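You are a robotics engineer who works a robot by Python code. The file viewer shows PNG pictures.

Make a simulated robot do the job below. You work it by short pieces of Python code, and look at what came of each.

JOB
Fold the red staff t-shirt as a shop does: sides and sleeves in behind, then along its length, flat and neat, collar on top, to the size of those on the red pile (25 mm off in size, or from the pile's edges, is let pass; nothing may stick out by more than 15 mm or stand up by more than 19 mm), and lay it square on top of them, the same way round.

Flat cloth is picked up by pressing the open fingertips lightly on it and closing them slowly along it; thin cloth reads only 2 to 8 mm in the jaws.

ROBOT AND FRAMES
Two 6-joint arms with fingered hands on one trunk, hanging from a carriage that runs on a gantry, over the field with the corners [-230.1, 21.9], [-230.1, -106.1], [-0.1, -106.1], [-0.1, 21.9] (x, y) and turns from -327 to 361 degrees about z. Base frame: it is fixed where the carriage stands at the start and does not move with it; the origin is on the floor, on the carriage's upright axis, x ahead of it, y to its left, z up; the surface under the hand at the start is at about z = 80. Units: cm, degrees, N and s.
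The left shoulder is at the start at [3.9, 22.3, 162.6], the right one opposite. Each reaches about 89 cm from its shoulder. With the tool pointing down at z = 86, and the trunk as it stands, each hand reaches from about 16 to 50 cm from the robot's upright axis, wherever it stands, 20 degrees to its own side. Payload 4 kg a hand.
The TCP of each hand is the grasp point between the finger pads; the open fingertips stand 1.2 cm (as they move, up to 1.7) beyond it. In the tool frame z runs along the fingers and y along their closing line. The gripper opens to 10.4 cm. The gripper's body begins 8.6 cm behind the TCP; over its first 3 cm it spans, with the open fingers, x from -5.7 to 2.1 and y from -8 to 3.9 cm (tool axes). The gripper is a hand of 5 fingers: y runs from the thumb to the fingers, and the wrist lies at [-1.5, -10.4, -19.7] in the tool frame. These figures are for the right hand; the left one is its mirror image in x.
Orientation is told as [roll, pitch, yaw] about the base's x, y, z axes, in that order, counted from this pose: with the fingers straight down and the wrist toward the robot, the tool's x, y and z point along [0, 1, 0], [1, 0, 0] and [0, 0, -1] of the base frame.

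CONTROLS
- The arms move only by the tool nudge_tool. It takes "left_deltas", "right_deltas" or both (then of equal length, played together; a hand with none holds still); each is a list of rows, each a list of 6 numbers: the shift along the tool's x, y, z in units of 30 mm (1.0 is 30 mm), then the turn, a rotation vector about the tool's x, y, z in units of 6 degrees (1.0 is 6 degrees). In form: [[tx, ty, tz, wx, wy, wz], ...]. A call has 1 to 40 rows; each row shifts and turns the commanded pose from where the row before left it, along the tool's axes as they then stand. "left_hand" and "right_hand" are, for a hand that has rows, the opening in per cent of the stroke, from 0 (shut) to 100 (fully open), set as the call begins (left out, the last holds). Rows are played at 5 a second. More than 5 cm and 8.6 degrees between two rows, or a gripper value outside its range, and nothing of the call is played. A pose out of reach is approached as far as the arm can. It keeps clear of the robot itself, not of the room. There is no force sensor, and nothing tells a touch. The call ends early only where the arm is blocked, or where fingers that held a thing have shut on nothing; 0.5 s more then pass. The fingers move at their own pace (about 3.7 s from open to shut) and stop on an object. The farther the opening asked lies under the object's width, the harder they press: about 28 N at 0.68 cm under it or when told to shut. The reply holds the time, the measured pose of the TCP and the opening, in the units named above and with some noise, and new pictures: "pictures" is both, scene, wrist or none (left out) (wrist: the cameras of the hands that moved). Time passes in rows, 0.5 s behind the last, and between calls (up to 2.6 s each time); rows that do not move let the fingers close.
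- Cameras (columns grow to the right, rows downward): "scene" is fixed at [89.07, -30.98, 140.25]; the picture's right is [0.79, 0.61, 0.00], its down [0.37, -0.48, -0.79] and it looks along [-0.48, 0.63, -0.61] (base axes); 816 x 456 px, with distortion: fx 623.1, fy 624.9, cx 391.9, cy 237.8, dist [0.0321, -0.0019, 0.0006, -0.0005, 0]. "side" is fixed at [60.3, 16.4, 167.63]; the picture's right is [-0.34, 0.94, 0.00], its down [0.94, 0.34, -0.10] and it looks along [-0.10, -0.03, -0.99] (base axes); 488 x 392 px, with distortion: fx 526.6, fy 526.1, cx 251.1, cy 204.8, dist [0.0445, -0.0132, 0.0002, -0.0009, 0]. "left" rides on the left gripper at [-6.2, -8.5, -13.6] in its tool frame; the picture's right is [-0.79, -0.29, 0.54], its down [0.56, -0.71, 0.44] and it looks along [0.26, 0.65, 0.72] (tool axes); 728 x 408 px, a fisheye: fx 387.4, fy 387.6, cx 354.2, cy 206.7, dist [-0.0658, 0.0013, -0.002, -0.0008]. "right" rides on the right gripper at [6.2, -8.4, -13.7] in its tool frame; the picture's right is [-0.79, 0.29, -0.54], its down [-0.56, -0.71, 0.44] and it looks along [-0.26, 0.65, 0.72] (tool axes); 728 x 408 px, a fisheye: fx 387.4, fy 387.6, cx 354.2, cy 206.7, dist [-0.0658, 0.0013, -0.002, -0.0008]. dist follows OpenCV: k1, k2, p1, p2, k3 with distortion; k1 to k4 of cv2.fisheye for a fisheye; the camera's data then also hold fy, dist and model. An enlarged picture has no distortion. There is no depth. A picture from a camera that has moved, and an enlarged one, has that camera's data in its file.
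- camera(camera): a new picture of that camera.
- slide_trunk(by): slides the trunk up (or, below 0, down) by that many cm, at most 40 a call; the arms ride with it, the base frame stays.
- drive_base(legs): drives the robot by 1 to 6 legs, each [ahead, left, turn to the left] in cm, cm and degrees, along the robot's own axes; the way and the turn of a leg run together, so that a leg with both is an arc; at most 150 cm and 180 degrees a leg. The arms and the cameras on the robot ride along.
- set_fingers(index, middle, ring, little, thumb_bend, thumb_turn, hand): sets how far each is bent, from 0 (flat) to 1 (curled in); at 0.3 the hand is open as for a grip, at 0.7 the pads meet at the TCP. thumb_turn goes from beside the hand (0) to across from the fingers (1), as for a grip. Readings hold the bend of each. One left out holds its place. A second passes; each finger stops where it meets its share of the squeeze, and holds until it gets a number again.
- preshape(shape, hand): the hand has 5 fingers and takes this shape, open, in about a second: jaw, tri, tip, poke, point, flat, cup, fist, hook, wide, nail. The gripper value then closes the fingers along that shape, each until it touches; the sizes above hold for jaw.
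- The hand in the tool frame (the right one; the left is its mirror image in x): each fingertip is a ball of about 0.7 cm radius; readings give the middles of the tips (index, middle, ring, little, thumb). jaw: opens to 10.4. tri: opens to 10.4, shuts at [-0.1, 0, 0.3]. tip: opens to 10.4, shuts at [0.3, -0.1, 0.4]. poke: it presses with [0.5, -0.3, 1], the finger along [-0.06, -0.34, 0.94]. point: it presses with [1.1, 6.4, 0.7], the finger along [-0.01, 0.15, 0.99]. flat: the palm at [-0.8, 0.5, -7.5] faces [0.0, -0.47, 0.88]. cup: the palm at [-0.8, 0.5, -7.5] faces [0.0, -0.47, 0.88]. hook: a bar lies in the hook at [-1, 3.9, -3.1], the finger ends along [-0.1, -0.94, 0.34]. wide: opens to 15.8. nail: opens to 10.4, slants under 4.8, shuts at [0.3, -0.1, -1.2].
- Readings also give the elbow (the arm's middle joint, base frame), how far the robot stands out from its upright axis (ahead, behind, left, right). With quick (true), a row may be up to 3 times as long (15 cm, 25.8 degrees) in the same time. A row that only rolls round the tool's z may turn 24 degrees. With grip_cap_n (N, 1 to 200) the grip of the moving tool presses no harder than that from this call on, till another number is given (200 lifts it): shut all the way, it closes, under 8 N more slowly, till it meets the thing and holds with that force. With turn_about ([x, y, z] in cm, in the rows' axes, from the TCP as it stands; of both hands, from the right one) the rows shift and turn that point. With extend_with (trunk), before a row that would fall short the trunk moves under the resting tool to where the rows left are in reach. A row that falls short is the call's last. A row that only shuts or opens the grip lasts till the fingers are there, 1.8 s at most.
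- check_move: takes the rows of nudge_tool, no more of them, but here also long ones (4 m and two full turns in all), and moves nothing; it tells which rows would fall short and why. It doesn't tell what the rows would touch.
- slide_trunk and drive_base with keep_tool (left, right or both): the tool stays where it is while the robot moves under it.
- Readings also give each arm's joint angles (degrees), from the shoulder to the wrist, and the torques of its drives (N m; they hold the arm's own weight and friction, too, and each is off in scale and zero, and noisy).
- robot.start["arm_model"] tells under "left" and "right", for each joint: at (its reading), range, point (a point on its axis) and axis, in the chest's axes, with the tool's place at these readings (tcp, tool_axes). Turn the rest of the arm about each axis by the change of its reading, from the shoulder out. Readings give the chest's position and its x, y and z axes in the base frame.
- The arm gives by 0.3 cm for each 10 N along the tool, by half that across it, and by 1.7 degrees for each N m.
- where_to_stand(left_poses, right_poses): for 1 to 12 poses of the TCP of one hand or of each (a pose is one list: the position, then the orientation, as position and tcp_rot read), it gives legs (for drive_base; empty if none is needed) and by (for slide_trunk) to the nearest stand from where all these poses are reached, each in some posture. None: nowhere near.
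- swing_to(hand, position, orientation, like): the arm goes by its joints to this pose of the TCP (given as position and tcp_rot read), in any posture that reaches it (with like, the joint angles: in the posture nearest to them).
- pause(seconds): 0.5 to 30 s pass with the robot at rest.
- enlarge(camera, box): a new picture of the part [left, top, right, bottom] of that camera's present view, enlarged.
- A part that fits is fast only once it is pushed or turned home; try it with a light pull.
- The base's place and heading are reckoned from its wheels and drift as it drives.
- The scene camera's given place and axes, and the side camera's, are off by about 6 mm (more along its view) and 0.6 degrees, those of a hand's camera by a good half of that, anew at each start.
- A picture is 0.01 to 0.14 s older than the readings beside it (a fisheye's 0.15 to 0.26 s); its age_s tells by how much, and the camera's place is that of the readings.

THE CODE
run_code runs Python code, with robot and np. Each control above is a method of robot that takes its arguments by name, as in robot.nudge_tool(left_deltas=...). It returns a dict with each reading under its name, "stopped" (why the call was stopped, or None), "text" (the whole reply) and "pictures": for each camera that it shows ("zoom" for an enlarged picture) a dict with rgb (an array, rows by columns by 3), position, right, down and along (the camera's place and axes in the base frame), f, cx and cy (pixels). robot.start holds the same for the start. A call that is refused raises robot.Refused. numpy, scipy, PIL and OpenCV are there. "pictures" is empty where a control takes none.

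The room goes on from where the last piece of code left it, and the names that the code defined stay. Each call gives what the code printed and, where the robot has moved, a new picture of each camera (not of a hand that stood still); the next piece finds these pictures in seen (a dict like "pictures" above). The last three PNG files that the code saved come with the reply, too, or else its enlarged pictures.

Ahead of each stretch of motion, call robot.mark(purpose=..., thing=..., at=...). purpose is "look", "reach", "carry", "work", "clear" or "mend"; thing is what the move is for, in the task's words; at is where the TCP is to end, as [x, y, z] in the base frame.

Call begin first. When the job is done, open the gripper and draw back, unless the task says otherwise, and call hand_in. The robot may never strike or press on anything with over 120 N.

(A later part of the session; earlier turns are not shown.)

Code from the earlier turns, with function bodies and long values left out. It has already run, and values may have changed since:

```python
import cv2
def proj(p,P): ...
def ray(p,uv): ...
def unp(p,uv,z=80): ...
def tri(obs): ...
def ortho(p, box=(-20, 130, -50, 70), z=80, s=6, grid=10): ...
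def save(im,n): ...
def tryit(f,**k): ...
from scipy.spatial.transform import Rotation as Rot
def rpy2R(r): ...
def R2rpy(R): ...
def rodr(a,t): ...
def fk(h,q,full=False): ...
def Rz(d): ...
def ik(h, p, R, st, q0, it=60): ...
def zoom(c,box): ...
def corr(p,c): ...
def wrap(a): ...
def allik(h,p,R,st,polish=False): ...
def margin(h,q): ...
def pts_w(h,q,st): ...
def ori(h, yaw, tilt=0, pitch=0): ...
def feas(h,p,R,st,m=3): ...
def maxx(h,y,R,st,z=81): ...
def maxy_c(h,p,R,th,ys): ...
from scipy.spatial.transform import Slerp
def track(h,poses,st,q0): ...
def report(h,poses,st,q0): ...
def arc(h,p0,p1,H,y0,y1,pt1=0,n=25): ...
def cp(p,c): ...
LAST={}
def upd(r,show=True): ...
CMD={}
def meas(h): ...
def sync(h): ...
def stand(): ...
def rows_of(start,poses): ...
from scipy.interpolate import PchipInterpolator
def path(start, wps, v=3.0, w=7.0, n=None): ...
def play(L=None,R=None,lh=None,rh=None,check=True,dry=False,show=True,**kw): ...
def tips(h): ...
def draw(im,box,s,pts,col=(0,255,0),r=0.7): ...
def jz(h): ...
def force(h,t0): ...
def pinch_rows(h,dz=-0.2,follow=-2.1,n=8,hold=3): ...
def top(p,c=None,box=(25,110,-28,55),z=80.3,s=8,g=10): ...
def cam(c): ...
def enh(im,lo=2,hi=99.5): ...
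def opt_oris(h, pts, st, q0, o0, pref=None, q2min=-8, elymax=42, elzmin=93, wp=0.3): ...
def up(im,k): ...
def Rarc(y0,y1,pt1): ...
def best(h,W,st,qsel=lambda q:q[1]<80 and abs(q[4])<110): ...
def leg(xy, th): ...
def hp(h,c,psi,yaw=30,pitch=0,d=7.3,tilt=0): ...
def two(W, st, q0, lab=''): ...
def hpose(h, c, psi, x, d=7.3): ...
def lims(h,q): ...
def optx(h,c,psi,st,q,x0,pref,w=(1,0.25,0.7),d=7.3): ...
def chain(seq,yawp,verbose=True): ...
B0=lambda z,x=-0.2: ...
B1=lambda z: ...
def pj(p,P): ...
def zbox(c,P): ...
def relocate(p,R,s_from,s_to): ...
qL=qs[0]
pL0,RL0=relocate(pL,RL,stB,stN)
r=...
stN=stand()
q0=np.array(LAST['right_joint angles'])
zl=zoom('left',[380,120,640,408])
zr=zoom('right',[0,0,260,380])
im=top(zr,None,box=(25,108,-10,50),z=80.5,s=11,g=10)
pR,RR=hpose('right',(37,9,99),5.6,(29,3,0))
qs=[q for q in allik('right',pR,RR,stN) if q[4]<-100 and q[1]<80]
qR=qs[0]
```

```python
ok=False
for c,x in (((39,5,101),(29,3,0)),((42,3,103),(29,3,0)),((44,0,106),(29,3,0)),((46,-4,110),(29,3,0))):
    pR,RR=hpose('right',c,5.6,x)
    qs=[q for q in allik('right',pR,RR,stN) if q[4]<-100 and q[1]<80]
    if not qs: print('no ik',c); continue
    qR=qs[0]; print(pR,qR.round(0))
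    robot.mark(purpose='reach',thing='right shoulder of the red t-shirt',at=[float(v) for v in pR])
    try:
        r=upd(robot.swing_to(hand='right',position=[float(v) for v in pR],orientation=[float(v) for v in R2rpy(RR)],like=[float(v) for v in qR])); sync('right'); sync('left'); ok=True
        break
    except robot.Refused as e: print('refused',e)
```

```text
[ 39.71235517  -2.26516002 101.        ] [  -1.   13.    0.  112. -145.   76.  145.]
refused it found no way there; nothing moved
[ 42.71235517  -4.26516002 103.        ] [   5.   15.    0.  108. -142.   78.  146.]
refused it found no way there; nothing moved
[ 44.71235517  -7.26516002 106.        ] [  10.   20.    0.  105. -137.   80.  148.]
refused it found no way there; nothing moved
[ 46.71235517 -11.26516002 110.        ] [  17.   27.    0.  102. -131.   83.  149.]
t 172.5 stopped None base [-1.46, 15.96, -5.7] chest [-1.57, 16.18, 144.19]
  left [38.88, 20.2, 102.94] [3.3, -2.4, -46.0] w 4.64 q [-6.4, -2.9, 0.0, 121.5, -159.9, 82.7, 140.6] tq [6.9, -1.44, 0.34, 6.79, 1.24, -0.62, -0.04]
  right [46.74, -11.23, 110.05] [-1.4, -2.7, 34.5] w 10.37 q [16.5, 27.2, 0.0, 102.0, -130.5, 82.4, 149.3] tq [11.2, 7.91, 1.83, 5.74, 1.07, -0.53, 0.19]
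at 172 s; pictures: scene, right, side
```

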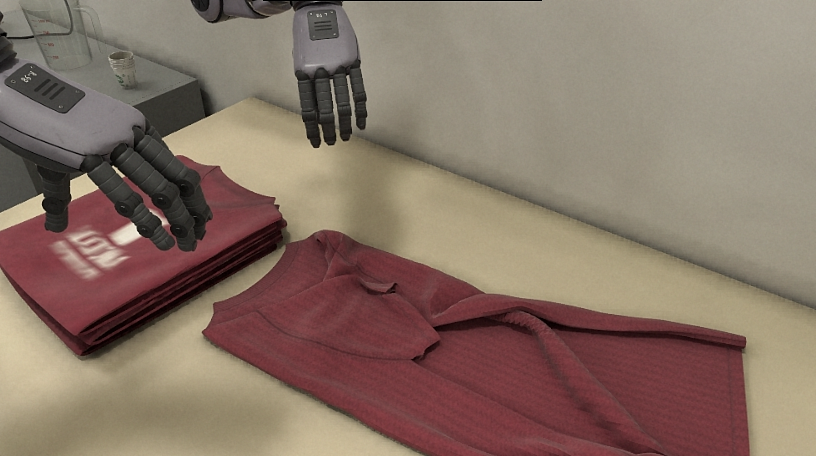

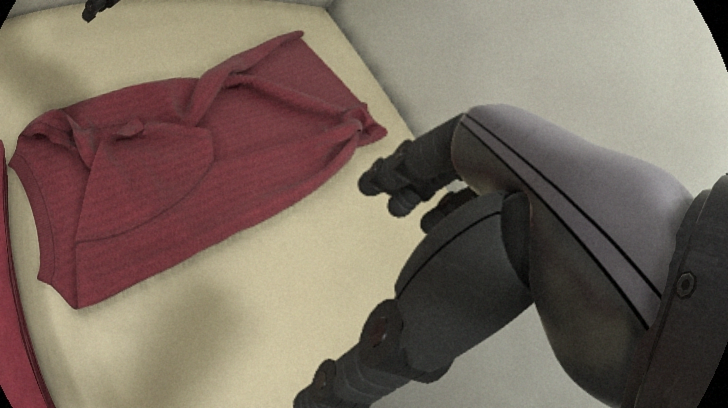

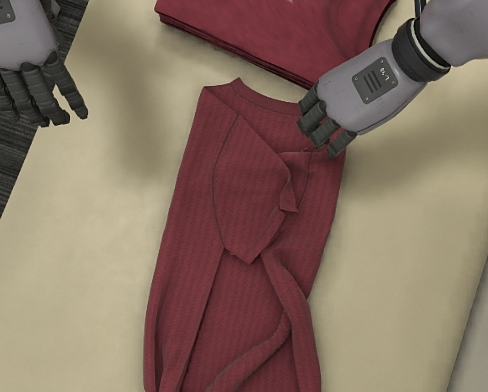

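```python
def chain2(seq,yawp,d,verbose=True):
    res={}
    for h in('left','right'):
        x=np.array([yawp[h],0,0.]); q=np.array(LAST[h+'_joint angles']); res[h]=[]
        for nm,c,psi,st,pt in seq:
            x,q,e=optx(h,c,psi,st,q,x,np.array([yawp[h],pt,0.]),d=d); res[h].append((x,q))
            if verbose: print(h[0],nm.ljust(7),x.round(0),q.round(0),round(e,2))
    return res
S0=lambda z:(-1.57,16.18,-5.7,z)
seq=[('pinch',(38.4,12.4,81.3),1.2,S0(144.2),0),
('lift',(41,12,100),4,S0(144.2),0),
('lift2',(46,12,120),5.6,S0(144.2),10),
('lift3',(50,12,133),5.6,S0(144.2),20),
('hang',(50,12,151.4),5.6,S0(162.6),20),
('hang2',(17,21,151),84.5,B1(162.6),20),
('down',(15.7,6,133),84.5,B1(162.6),10),
('fold',(14.3,-9,115),84.5,B1(162.6),0),
('arc1',(15.5,3,111),84.5,B1(156),-10),
('arc2',(16.2,11,102),84.5,B1(150),-20),
('end',(16.6,15.5,88),84.5,B1(143),-20)]
res=chain2(seq,{'left':44,'right':24},9.05)
```

```text
l pinch   [44. -0. -0.] [  -8.   -0.    0.   82. -150.   47.  127.] 0.0
l lift    [44. -2.  2.] [  -4.    1.    0.  114. -157.   80.  148.] 0.0
l lift2   [45.  5.  2.] [  21.    1.    0.  127. -157.  108.  161.] 0.01
l lift3   [45. 23.  6.] [  36.    2.    0.  130. -157.  108.  161.] 0.0
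l hang    [45. 23.  6.] [  36.    2.    0.  130. -157.  108.  162.] 0.0
l hang2   [45. 11.  3.] [  49.    3.    0.  102. -157.  106.  160.] 0.0
l down    [45. -2.  5.] [  14.   -1.    0.  122. -157.  103.  161.] 0.01
l fold    [46. -7.  7.] [ -24.   -8.    0.  121. -157.   73.  143.] 0.0
l arc1    [ 45. -13.   4.] [   3.   -2.    0.  106. -157.   87.  154.] 0.0
l arc2    [ 44. -20.   0.] [  19.    0.    0.   80. -157.   86.  154.] 0.0
l end     [ 44. -20.  -0.] [  27.    1.    0.   54. -155.   70.  146.] 0.0
r pinch   [24. -0.  0.] [  -6.   -2.    0.   80. -156.   44.  136.] 0.01
r lift    [25.  4.  2.] [  -2.    0.    0.  110. -157.   74.  147.] 0.02
r lift2   [24. 11.  1.] [  21.   -0.    0.  122. -157.   99.  156.] 0.01
r lift3   [24. 20. -0.] [  40.   -1.    0.  119. -156.  106.  160.] 0.0
r hang    [24. 20.  0.] [  40.   -1.    0.  119. -156.  106.  160.] 0.0
r hang2   [24. 20.  0.] [  47.   -1.    0.   97. -157.   92.  153.] 0.0
r down    [24. 10.  0.] [  14.    5.    0.  119. -153.   91.  154.] 0.01
r fold    [24. -0.  0.] [ -17.   12.    0.  119. -149.   69.  148.] 0.0
r arc1    [24. -9.  1.] [   8.    3.    0.  101. -157.   87.  148.] 0.0
r arc2    [ 25. -13.   3.] [  23.    1.    0.   74. -157.   81.  145.] 0.0
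r end     [ 25. -14.   3.] [  34.   -1.    0.   44. -157.   63.  138.] 0.0
at 172 s; pictures: none, as the robot has not moved
```

```python
FP={'left':np.array([38.2,20.9]),'right':np.array([39.55,3.7])}; YW={'left':-40,'right':29}; PT={'left':2.5,'right':2.0}
def pin_pose(h,z,half=3.25):
    d=np.array([np.cos(np.radians(YW[h])),np.sin(np.radians(YW[h]))])
    return np.r_[FP[h]-half*d,z], ori(h,YW[h],0,PT[h])
L=path(CMD['left'],[pin_pose('left',90),pin_pose('left',85)],n=16)
R=path(CMD['right'],[(pin_pose('right',92)[0]+[1,-2,0],pin_pose('right',92)[1]),pin_pose('right',85)],n=16)
play(L=L,R=R,dry=True)
```

```text
left 16 {'err': 0.02, 'marg': 4.6, 'jump': 2.9, 'elz': 109.7, 'ely': 40.4, 'q0': [-7.0, -2.0, 0.0, 121.0, -159.0, 82.0, 141.0], 'q1': [-16.0, 2.0, 0.0, 94.0, -149.0, 48.0, 132.0]}
right 16 {'err': 0.01, 'marg': 12.6, 'jump': 3.8, 'elz': 109.8, 'ely': -7.0, 'q0': [16.0, 26.0, 0.0, 103.0, -131.0, 82.0, 149.0], 'q1': [-10.0, 2.0, 0.0, 90.0, -151.0, 50.0, 133.0]}
every row is in reach
left fingertips at the last pose, as now bent (base frame): [[37.6, 20.4, 84.8], [38.7, 21.8, 84.8], [40.0, 23.2, 85.2], [41.3, 24.9, 86.4], [33.4, 25.0, 84.6]]
right fingertips at the last pose, as now bent (base frame): [[41.2, 5.8, 84.8], [42.3, 4.0, 84.8], [43.3, 2.2, 85.2], [44.0, -0.1, 86.9], [31.5, -0.8, 84.6]]
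at 172 s; pictures: scene, side
```

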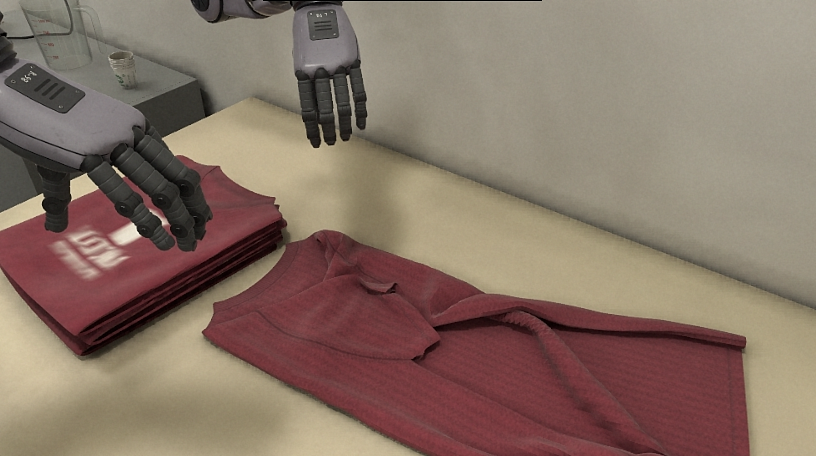

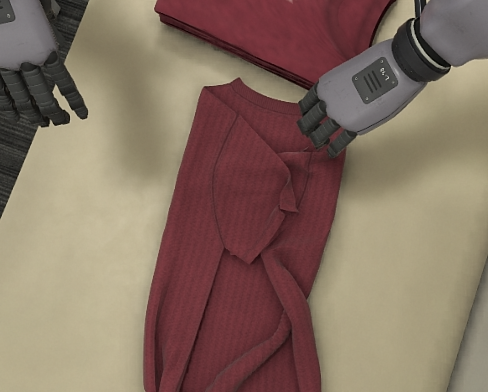

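```python
robot.mark(purpose='reach',thing='both shoulders of the red t-shirt',at=[36.7,2.1,85])
r=play(L=L,R=R,lh=48,rh=48,grip_cap_n=14,check=False)
print(tips('left').round(1),tips('right').round(1),LAST['left_fingertips'],LAST['right_fingertips'])
TQ0={h:LAST[h+'_joint torques'] for h in('left','right')}
pl=cam('left'); pr=cam('right'); pc=cp(cam('scene'),'scene'); ps=cp(cam('side'),'side')
def mark_tips(p,k=1,hs=('left','right')):
    im=np.ascontiguousarray(p['rgb']).copy()
    for h in hs:
        for t in tips(h)[[0,1,2,4]]:
            u=pj(p,t); cv2.circle(im,(int(u[0]),int(u[1])),3,(0,255,0),1)
            u=pj(p,[t[0],t[1],80.5]); cv2.drawMarker(im,(int(u[0]),int(u[1])),(255,255,0),0,7,1)
    return im
zc=zbox('scene',[[x,y,z] for x in (28,46) for y in (-4,28) for z in (80,88)]); save(mark_tips(cp(zc,'scene')),'a.png')
save(np.vstack([mark_tips(pl),mark_tips(pr)]),'b.png')
```

```text
t 176.1 stopped None base [-1.46, 15.96, -5.7] chest [-1.56, 16.19, 144.19]
  left [35.75, 23.03, 85.04] [0.2, -2.7, -40.0] w 4.9 q [-15.7, 2.0, 0.0, 94.5, -149.3, 48.0, 132.0] tq [3.81, -0.91, 0.34, 7.43, 1.14, -0.45, -0.02]
  right [36.64, 2.05, 84.94] [-0.2, -1.9, 29.3] w 4.96 q [-10.5, 1.7, 0.0, 90.4, -150.5, 49.9, 132.7] tq [4.19, 1.56, 1.89, 7.77, 1.18, -0.31, 0.26]
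[[37.6 20.4 84.8]
 [38.8 21.7 84.8]
 [40.1 23.1 85.2]
 [41.3 24.8 86.3]
 [33.3 25.1 84.5]] [[39.1  4.3 84.6]
 [39.9  2.8 84.6]
 [40.9  1.1 85. ]
 [41.8 -0.7 86.2]
 [33.8  0.5 84.5]] [[-0.86, 3.12, 0.39], [1.0, 3.18, 0.38], [2.87, 3.24, -0.01], [4.93, 3.18, -1.13], [0.02, -3.29, 0.42]] [[0.79, 3.22, 0.46], [-0.96, 3.2, 0.42], [-2.93, 3.28, 0.03], [-4.96, 3.19, -1.17], [0.07, -3.22, 0.35]]
at 176 s; pictures: scene, right, left, side, a.png, b.png
```

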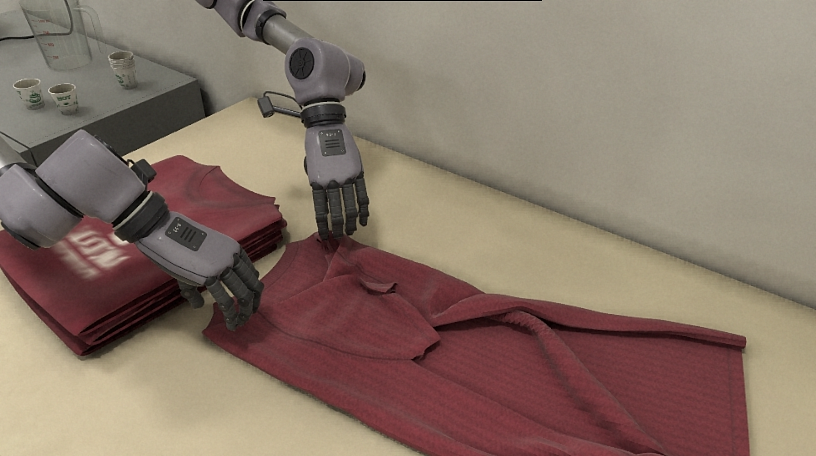

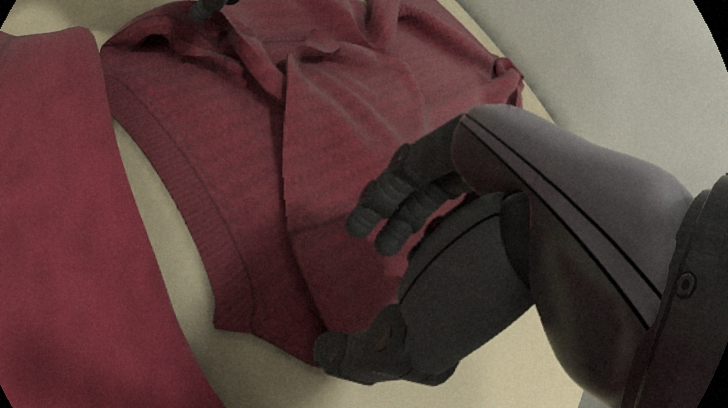

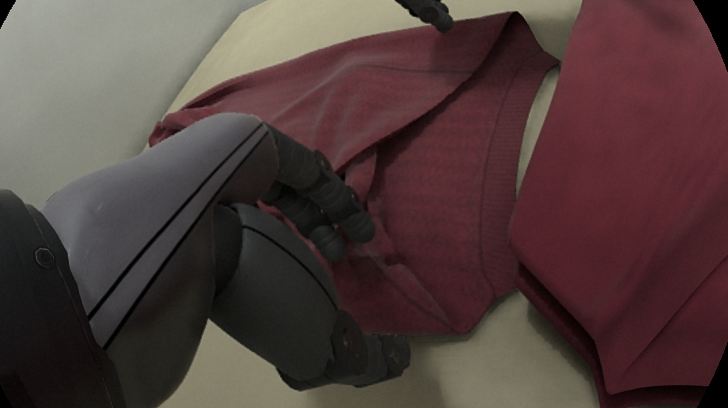

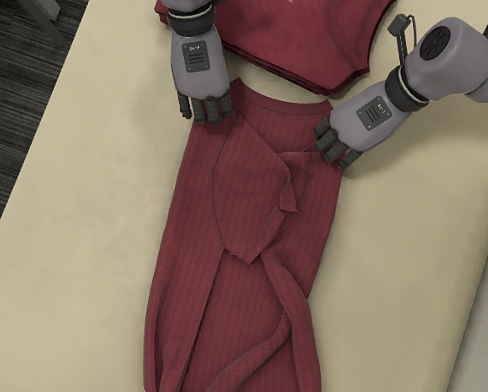

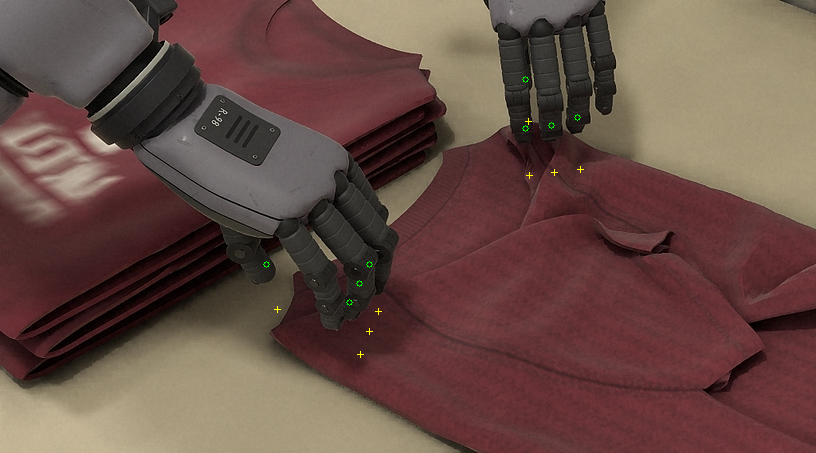

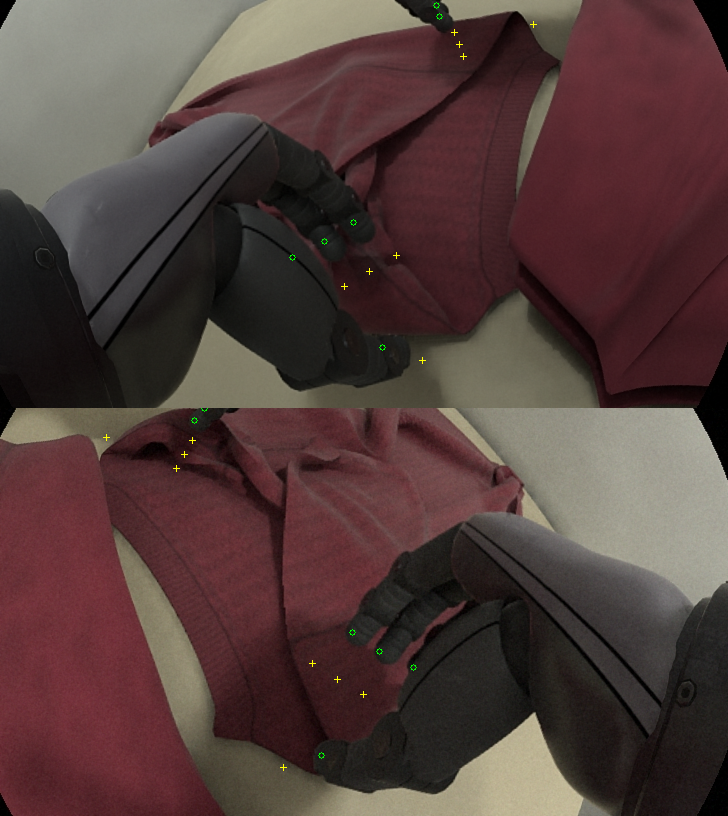

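```python
FP['left']=np.array([38.8,21.0]); FP['right']=np.array([39.8,3.8])
L=path(CMD['left'],[pin_pose('left',81.15)],n=6); R=path(CMD['right'],[pin_pose('right',81.15)],n=6)
robot.mark(purpose='reach',thing='both shoulders of the red t-shirt',at=[37,2.2,81.15])
r=play(L=L,R=R)
for h in('left','right'): print(h,force(h,TQ0[h]),tips(h).round(2).tolist())
```

```text
left 6 {'err': 0.01, 'marg': 14.9, 'jump': 2.6, 'elz': 110.0, 'ely': 39.8, 'q0': [-15.0, 2.0, 0.0, 94.0, -149.0, 48.0, 132.0], 'q1': [-13.0, 2.0, 0.0, 84.0, -146.0, 42.0, 127.0]}
right 6 {'err': 0.01, 'marg': 13.7, 'jump': 2.5, 'elz': 109.7, 'ely': -6.7, 'q0': [-10.0, 1.0, 0.0, 90.0, -150.0, 49.0, 132.0], 'q1': [-8.0, 1.0, 0.0, 81.0, -147.0, 43.0, 127.0]}
t 177.8 stopped None base [-1.46, 15.96, -5.7] chest [-1.56, 16.19, 144.21]
  left [36.41, 23.08, 81.4] [-0.1, -2.6, -40.0] w 4.93 q [-13.0, 1.6, 0.0, 84.7, -145.6, 42.2, 126.6] tq [3.2, 0.19, 0.34, 4.55, 0.41, -0.18, -0.06]
  right [36.99, 2.17, 81.36] [-0.2, -2.3, 29.3] w 4.9 q [-8.7, 1.1, 0.0, 81.1, -146.9, 43.1, 127.0] tq [3.15, 2.68, 1.88, 5.43, 0.48, -0.13, 0.13]
left (6.2, [-0.61, 1.1, -2.88, -0.73, 0.27, -0.04], [0.33, -0.12, 0.38, 0.12, -0.06, 0.01]) [[38.26, 20.41, 81.15], [39.4, 21.88, 81.23], [40.73, 23.2, 81.55], [41.97, 24.85, 82.66], [33.92, 25.2, 80.83]]
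right (5.4, [-1.04, 1.12, -2.34, -0.7, 0.18, -0.13], [0.36, -0.12, 0.38, 0.12, -0.06, 0.01]) [[39.36, 4.38, 81.04], [40.18, 2.86, 81.13], [41.28, 1.22, 81.47], [42.15, -0.62, 82.67], [34.16, 0.66, 80.88]]
at 178 s; pictures: scene, right, left, side
```

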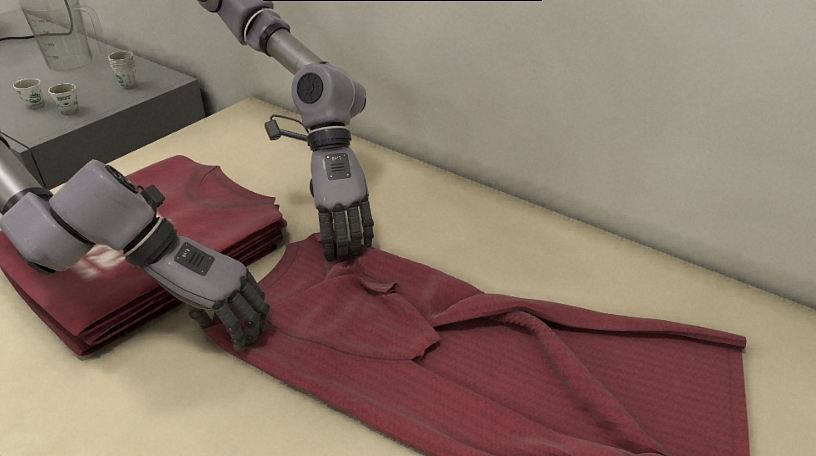

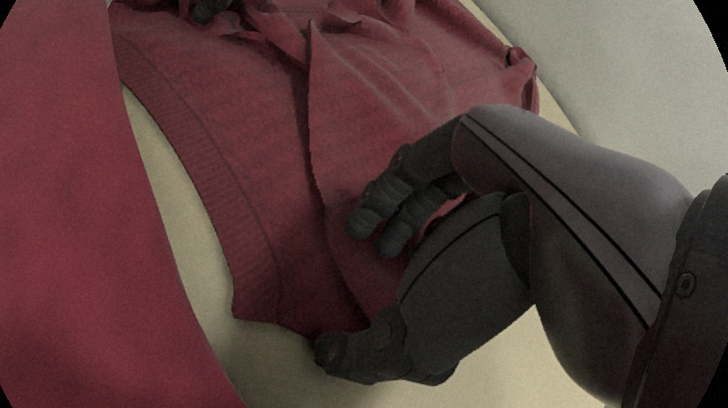

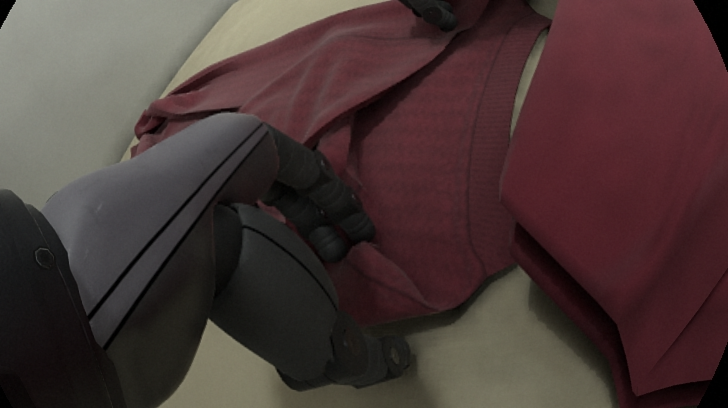

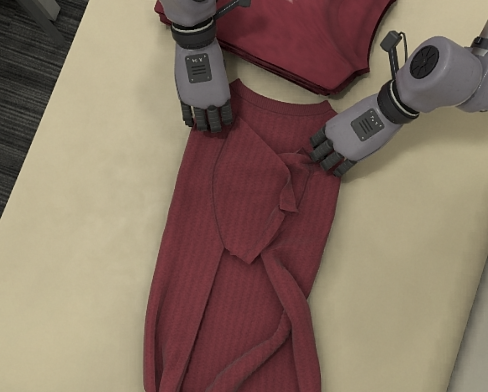

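```python
robot.mark(purpose='reach',thing='pinch both shoulders of the red t-shirt',at=[39,3.3,81])
r=play(L=pinch_rows('left',dz=-0.2,follow=2.4,n=9,hold=4),R=pinch_rows('right',dz=-0.2,follow=2.4,n=9,hold=4),lh=0,rh=0,grip_cap_n=14)
print(r['text'][-300:] if r['stopped'] else '')
for h in('left','right'): print(h,force(h,TQ0[h])[0],LAST[h+'_fingertips'],LAST[h+'_bend'])
```

```text
left 13 {'err': 0.01, 'marg': 16.3, 'jump': 0.4, 'elz': 109.8, 'ely': 39.3, 'q0': [-13.0, 1.0, 0.0, 84.0, -146.0, 42.0, 126.0], 'q1': [-10.0, -0.0, 0.0, 81.0, -148.0, 42.0, 127.0]}
right 13 {'err': 0.01, 'marg': 14.8, 'jump': 0.4, 'elz': 109.7, 'ely': -5.9, 'q0': [-8.0, 1.0, 0.0, 80.0, -147.0, 43.0, 127.0], 'q1': [-5.0, -1.0, 0.0, 77.0, -149.0, 43.0, 127.0]}
t 180.6 stopped None base [-1.46, 15.96, -5.7] chest [-1.49, 16.18, 144.19]
  left [38.52, 21.43, 81.48] [0.0, -2.9, -39.9] w 0.0 q [-9.7, -0.4, 0.0, 81.9, -148.0, 42.4, 127.3] tq [2.0, 0.85, 0.29, 2.7, -0.18, 0.14, -0.2]
  right [39.36, 3.36, 81.42] [-0.3, -2.3, 29.2] w 0.0 q [-5.2, -0.8, 0.0, 77.9, -149.5, 43.2, 127.8] tq [1.98, 2.96, 1.79, 3.38, -0.31, 0.25, 0.15]

left 11.0 [[-0.63, 0.4, 0.37], [1.12, 0.28, 0.27], [2.66, -0.03, 0.02], [4.28, 0.08, -1.16], [0.04, -1.24, 0.37]] [0.7, 0.71, 0.72, 0.72, 0.69, 1.0]
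right 10.7 [[0.58, 0.21, 0.4], [-0.96, 0.54, 0.38], [-2.65, 0.02, -0.06], [-4.27, 0.11, -1.29], [0.02, -1.3, 0.35]] [0.7, 0.71, 0.72, 0.72, 0.7, 1.0]
at 181 s; pictures: scene, right, left, side
```

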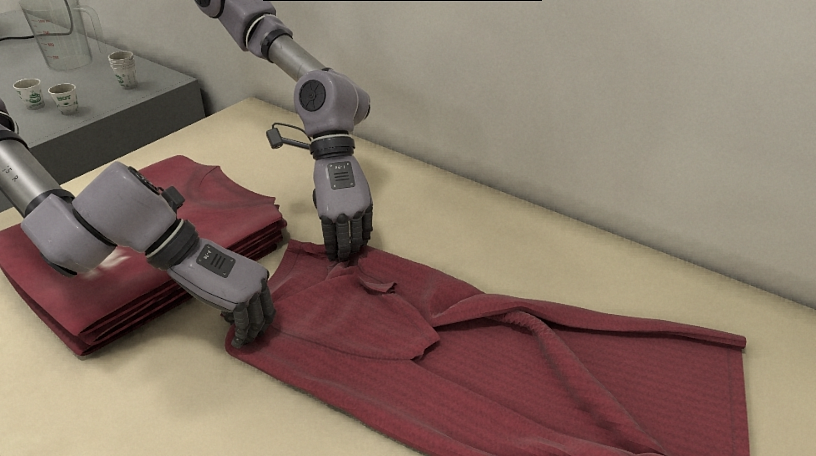

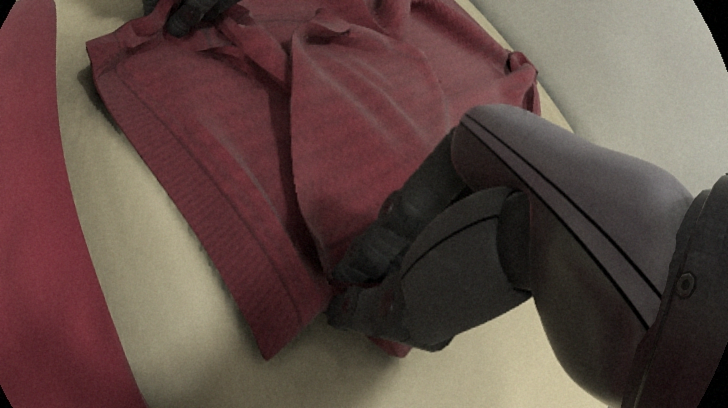

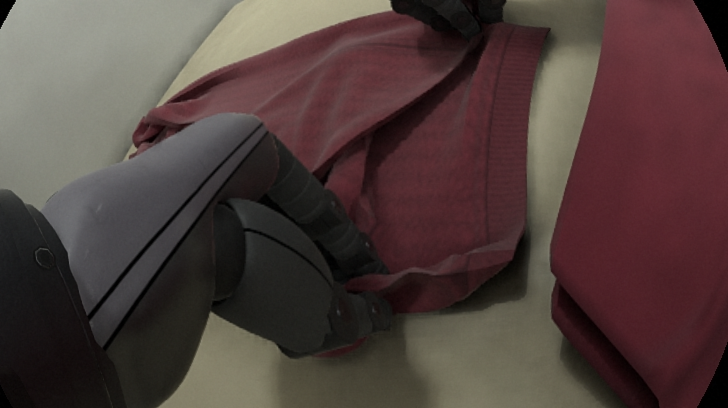

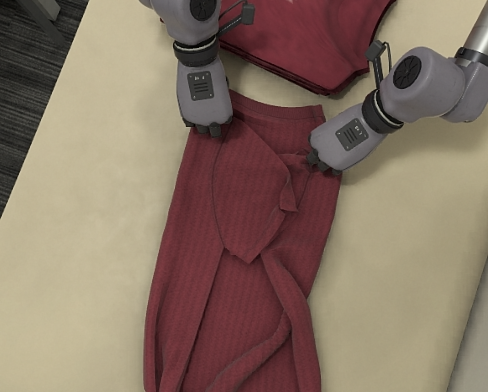

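```python
print(LAST['time'], CMD['left'][0], CMD['right'][0], stand())
rr=robot.check_move(left_deltas=[[0,0,0,0,0,0]],right_deltas=[[0,0,0,0,0,0]]); print(rr['text'])
zl=zoom('left',[290,180,560,400]); zr=zoom('right',[200,200,470,400])
save(enh(zl['rgb']),'a.png'); save(enh(zr['rgb']),'b.png')
```

```text
180.6 [38.14886222 21.54636947 80.95      ] [39.05657325  3.38791182 80.95      ] (-1.49, 16.18, -5.7, 144.19)
every row is in reach
left fingertips at the last pose, as now bent (base frame): [[38.1, 20.8, 80.6], [39.1, 22.1, 80.7], [39.9, 23.5, 81.0], [41.0, 24.8, 82.2], [37.4, 22.4, 80.6]]
right fingertips at the last pose, as now bent (base frame): [[38.9, 3.9, 80.5], [39.9, 2.7, 80.5], [40.3, 1.0, 80.9], [41.1, -0.4, 82.2], [37.9, 2.7, 80.5]]
at 181 s; pictures: scene, side, a.png, b.png
```

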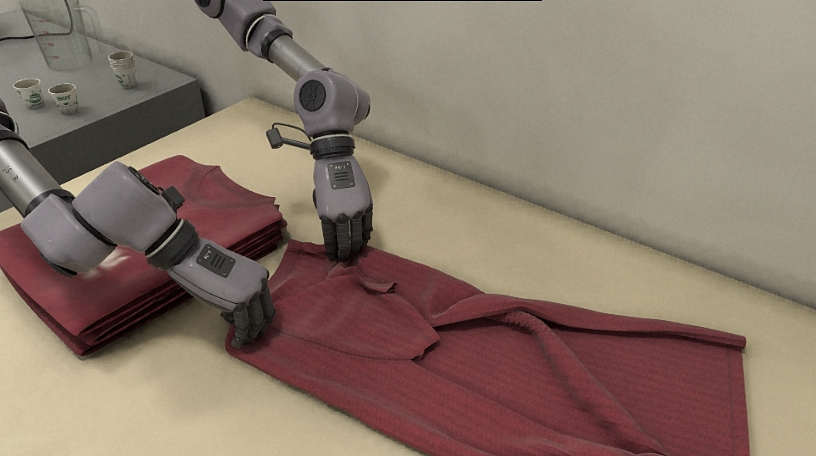

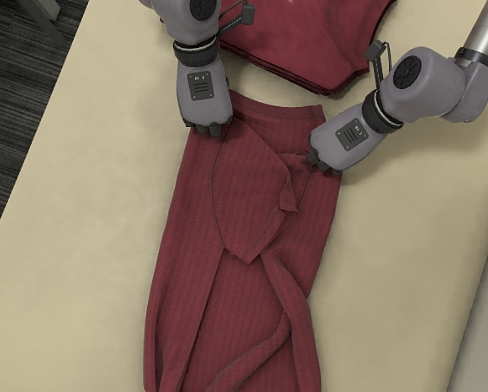

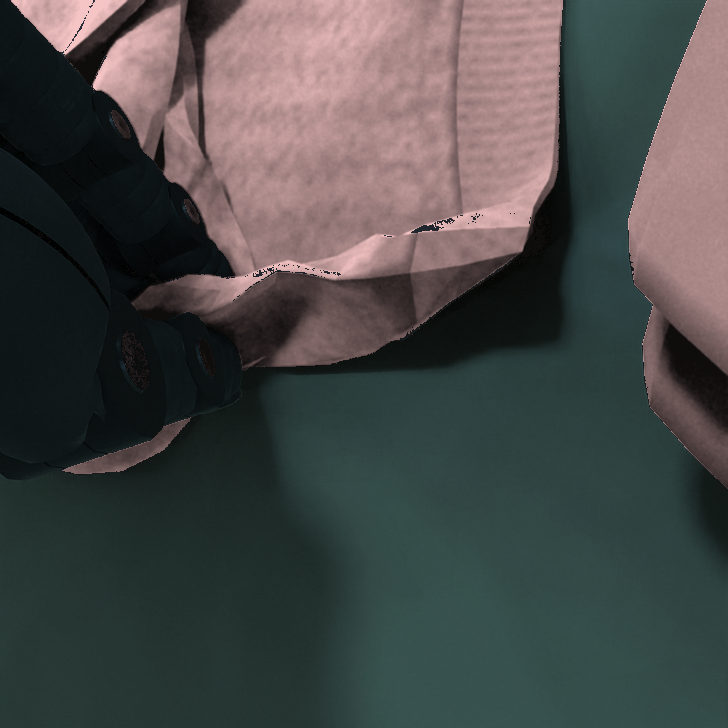

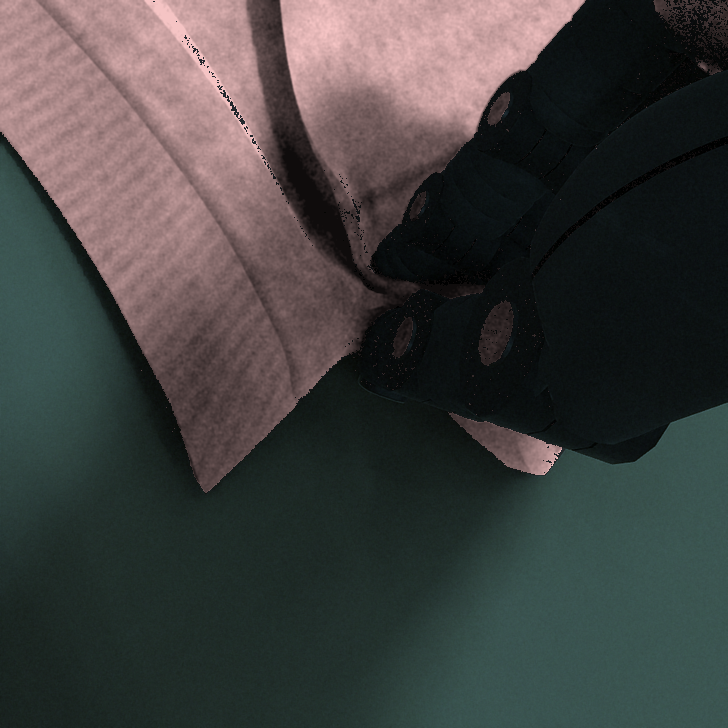

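```python
DP=9.05; YP={'left':44,'right':25}
def both(keys,st,n=None,v=3.0):
    # keys: [(c,psi,pitch)], returns equal-length pose lists for both hands
    W={}
    for h in('left','right'):
        x=np.array([YP[h],0,0.]); q=np.array(LAST[h+'_joint angles']); W[h]=[]
        for c,psi,pt in keys:
            x,q,e=optx(h,c,psi,st,q,x,np.array([YP[h],pt,0.]),d=DP); W[h].append(hpose(h,c,psi,x,DP)); print(h[0],np.round(c,1),x.round(0),q.round(0),round(e,2))
    # common timing from the centre's way
    C=np.array([(CMD['left'][0]+CMD['right'][0])/2]+[np.asarray(k[0],float) for k in keys])
    d=np.linalg.norm(np.diff(C,axis=0),axis=1)/v
    for h in W:
        Rs=Rot.from_matrix([CMD[h][1]]+[a[1] for a in W[h]]); d=np.maximum(d,np.degrees((Rs[:-1].inv()*Rs[1:]).magnitude())/5)
    T=np.r_[0,np.cumsum(d+1e-4)]
    if n is None: n=int(np.ceil(T[-1]*1.05))+3
    vv=np.minimum(1,np.minimum((np.arange(n)+1)/4,(n-np.arange(n))/4)); s=np.minimum(np.cumsum(vv)/vv.sum()*T[-1],T[-1])
    out=[]
    for h in('left','right'):
        P=np.array([CMD[h][0]]+[a[0] for a in W[h]]); sl=Slerp(T,Rot.from_matrix([CMD[h][1]]+[a[1] for a in W[h]]))
        f=PchipInterpolator(T,P) if len(T)>2 else (lambda t,P=P:P[0]+(P[1]-P[0])*t/T[1])
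        out.append([(f(t),sl(t).as_matrix()) for t in s])
    return out
L,R=both([((39.2,12.5,88),3,0),((43,12.8,104),4,3)],stand(),v=2.2)
chk=robot.check_move(left_deltas=rows_of(CMD['left'],L),right_deltas=rows_of(CMD['right'],R))['text']; print(chk[:200])
if chk.startswith('every row'):
    robot.mark(purpose='carry',thing='red t-shirt, lifted by its shoulders',at=[43.6,3.8,104])
    r=play(L=L,R=R)
    for h in('left','right'): print(h,LAST[h+'_fingertips'])
```

```text
l [39.2 12.5 88. ] [44.  0.  0.] [ -10.   -0.    0.   97. -156.   58.  137.] 0.0
l [ 43.   12.8 104. ] [44.  2.  1.] [   0.    3.    0.  118. -157.   84.  151.] 0.0
r [39.2 12.5 88. ] [25.  1.  0.] [  -6.   -1.    0.   93. -157.   56.  138.] 0.0
r [ 43.   12.8 104. ] [26.  7.  2.] [   2.   -1.    0.  113. -157.   77.  147.] 0.0
every row is in reach
left fingertips at the last pose, as now bent (base frame): [[42.3, 21.1, 103.7], [43.3, 22.4, 103.8], [44.1, 23.8, 104.1], [45.2, 25.1, 105.3], [41.6, 22.7, 103.6]]
right finger
left 15 {'err': 0.01, 'marg': 6.5, 'jump': 4.4, 'elz': 109.7, 'ely': 39.2, 'q0': [-10.0, -0.0, 0.0, 83.0, -148.0, 43.0, 128.0], 'q1': [0.0, 3.0, 0.0, 118.0, -157.0, 84.0, 151.0]}
right 15 {'err': 0.01, 'marg': 6.6, 'jump': 4.3, 'elz': 109.7, 'ely': -5.6, 'q0': [-5.0, -1.0, 0.0, 78.0, -150.0, 44.0, 128.0], 'q1': [2.0, -1.0, 0.0, 113.0, -157.0, 77.0, 147.0]}
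t 184.3 stopped None base [-1.46, 15.96, -5.7] chest [-1.58, 16.19, 144.19]
  left [42.37, 21.79, 104.05] [0.3, -1.9, -40.3] w 0.0 q [0.4, 2.1, 0.0, 117.3, -157.4, 84.1, 150.3] tq [8.67, -0.99, 0.31, 6.58, 1.0, -0.55, -0.01]
  right [43.51, 3.8, 103.97] [-0.8, -7.2, 29.6] w 0.0 q [1.6, -0.5, 0.0, 113.0, -156.7, 77.0, 147.0] tq [7.48, 1.22, 1.72, 7.29, 1.21, -0.62, 0.2]
left [[-0.63, 0.4, 0.37], [1.05, 0.34, 0.38], [2.66, -0.03, 0.02], [4.28, 0.08, -1.16], [0.14, -1.09, 0.29]]
right [[0.58, 0.21, 0.4], [-0.97, 0.52, 0.52], [-2.65, 0.02, -0.06], [-4.27, 0.11, -1.29], [-0.03, -1.22, 0.41]]
at 185 s; pictures: scene, right, left, side
```

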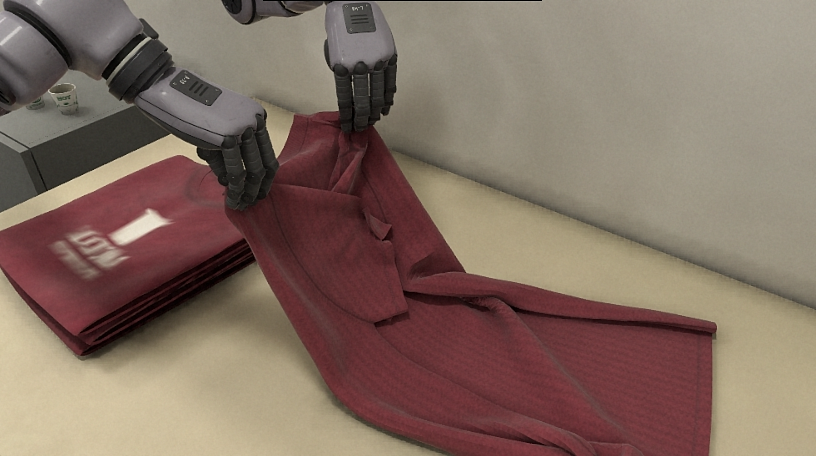

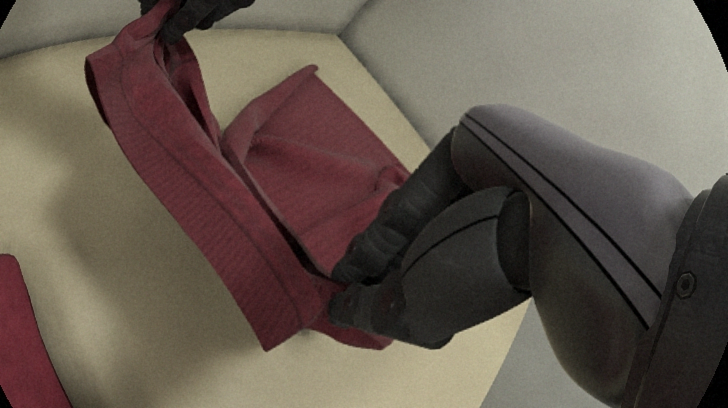

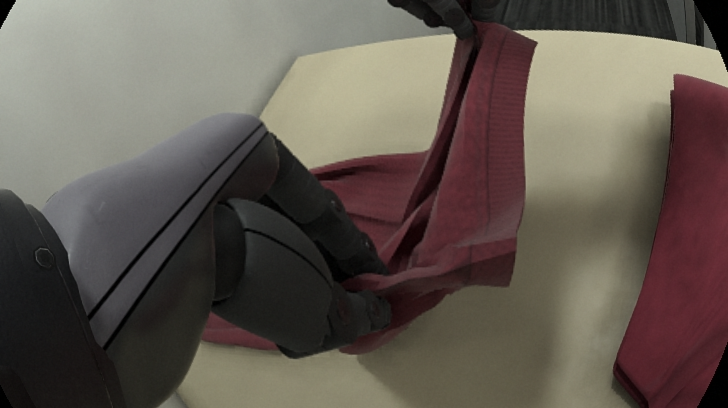

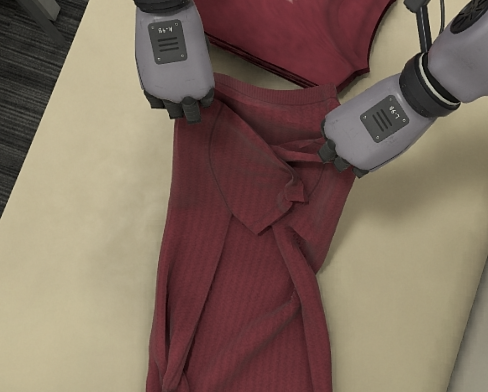

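```python
robot.mark(purpose='carry',thing='red t-shirt, lifted until it hangs',at=[47.6,4,152])
r=upd(robot.slide_trunk(by=18.3)); 
for h in CMD: CMD[h]=(CMD[h][0]+[0,0,stand()[3]-144.19],CMD[h][1])
print(CMD['left'][0],CMD['right'][0])
L,R=both([((46,13,137),4.5,12),((48,13,151),5,24)],stand(),v=2.2)
chk=robot.check_move(left_deltas=rows_of(CMD['left'],L),right_deltas=rows_of(CMD['right'],R))['text']; print(chk[:400])
for h,P in(('left',L),('right',R)):
    qs,_=track(h,P,stand(),LAST[h+'_joint angles']); print(pts_w(h,qs[-1],stand()).round(0)[3:].tolist())
```

```text
t 187.9 stopped None base [-1.46, 15.96, -5.7] chest [-1.57, 16.19, 162.46]
  left [42.38, 21.83, 122.22] [0.2, -1.9, -40.3] w 0.0 q [0.3, 2.2, 0.0, 117.2, -157.2, 83.9, 150.3] tq [9.25, -0.77, 0.36, 7.22, 1.14, -0.54, -0.02]
  right [43.56, 3.79, 122.19] [-0.8, -7.1, 29.6] w 0.0 q [1.6, -0.5, 0.0, 112.8, -156.7, 76.9, 146.9] tq [8.14, 1.08, 1.73, 7.74, 1.13, -0.46, 0.27]
[ 42.36870391  21.82795465 122.27      ] [ 43.63129609   3.77204535 122.27      ]
l [ 46  13 137] [44.  9.  1.] [  17.    3.    0.  128. -157.  103.  158.] 0.0
l [ 48  13 151] [45. 27.  4.] [  33.    3.    0.  136. -157.  108.  161.] 0.0
r [ 46  13 137] [26. 14.  2.] [  17.   -1.    0.  123. -157.   94.  154.] 0.0
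r [ 48  13 151] [25. 25.  0.] [  35.   -2.    0.  126. -157.  104.  159.] 0.0
every row is in reach
left fingertips at the last pose, as now bent (base frame): [[47.4, 21.3, 150.7], [48.3, 22.5, 151.1], [48.7, 24.0, 151.8], [49.2, 25.3, 153.3], [46.7, 22.8, 150.4]]
right fingertips at the last pose, as now bent (base frame): [[48.8, 4.6, 150.6], [49.8, 3.4, 150.9], [50.0, 1.7, 151.4], [50.3, 0.3, 153.0], [48.0, 3.4, 150.2]]
[[26.0, 38.0, 135.0], [31.0, 37.0, 144.0], [32.0, 30.0, 165.0], [36.0, 28.0, 162.0], [47.0, 22.0, 151.0]]
[[22.0, -7.0, 136.0], [28.0, -8.0, 144.0], [33.0, -3.0, 165.0], [38.0, -2.0, 162.0], [49.0, 4.0, 151.0]]
at 188 s; pictures: scene, right, left, side
```

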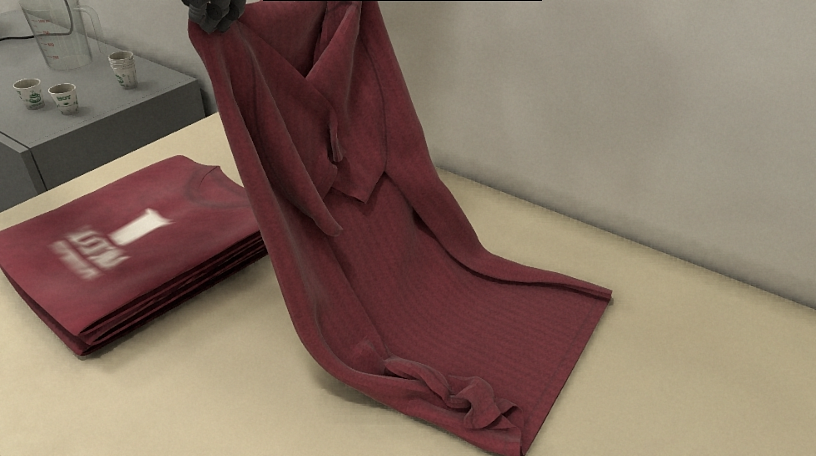

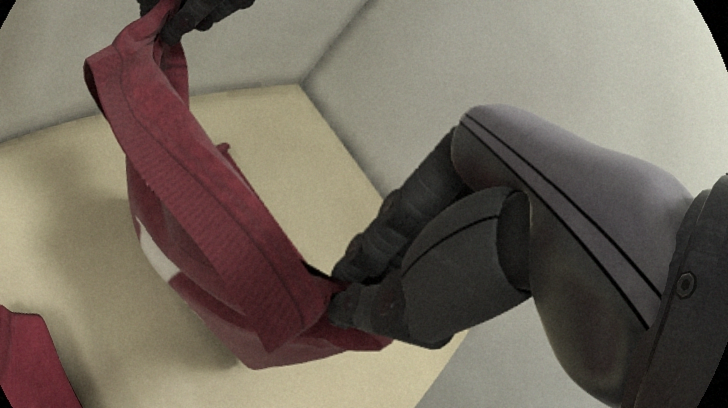

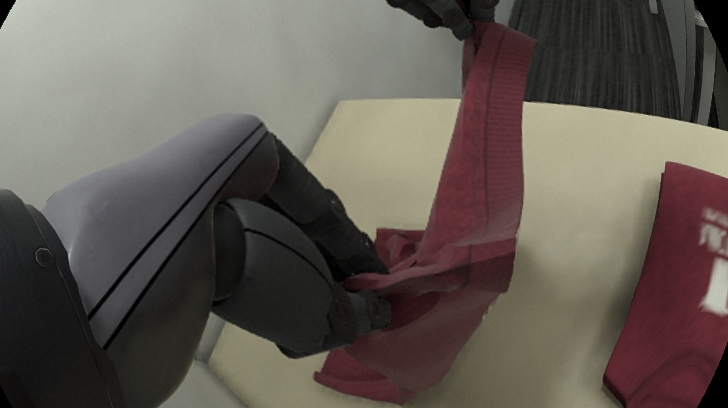

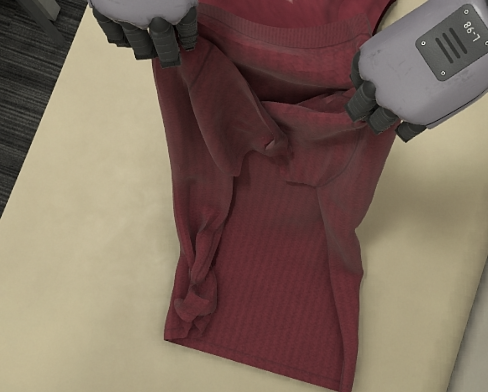

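```python
r=play(L=L,R=R)
for h in('left','right'): print(h,LAST[h+'_fingertips'])
r=upd(robot.pause(seconds=1.0),False)
```

```text
left 17 {'err': 0.02, 'marg': 6.8, 'jump': 2.8, 'elz': 128.1, 'ely': 39.2, 'q0': [1.0, 3.0, 0.0, 118.0, -157.0, 85.0, 151.0], 'q1': [33.0, 3.0, 0.0, 136.0, -157.0, 108.0, 161.0]}
right 17 {'err': 0.01, 'marg': 6.6, 'jump': 2.8, 'elz': 128.2, 'ely': -6.3, 'q0': [2.0, -1.0, 0.0, 113.0, -157.0, 78.0, 147.0], 'q1': [35.0, -2.0, 0.0, 126.0, -157.0, 104.0, 159.0]}
t 192.2 stopped None base [-1.46, 15.96, -5.7] chest [-1.58, 16.19, 162.46]
  left [47.22, 22.01, 151.07] [16.3, -21.5, -42.3] w 0.0 q [33.2, 3.3, 0.0, 135.6, -156.9, 108.2, 160.5] tq [13.92, -0.45, 0.3, 2.56, 0.05, -1.0, -0.1]
  right [48.71, 4.05, 151.02] [-10.6, -22.1, 32.2] w 0.0 q [35.0, -2.0, 0.0, 126.6, -157.1, 104.0, 158.8] tq [13.02, 1.17, 1.91, 3.52, 0.34, -0.84, 0.28]
left [[-0.63, 0.4, 0.37], [0.93, 0.47, 0.48], [2.66, -0.03, 0.02], [4.28, 0.08, -1.16], [0.14, -1.09, 0.29]]
right [[0.51, 0.26, 0.38], [-0.97, 0.52, 0.52], [-2.65, 0.02, -0.06], [-4.27, 0.11, -1.29], [-0.03, -1.22, 0.41]]
at 194 s; pictures: scene, right, left, side
```

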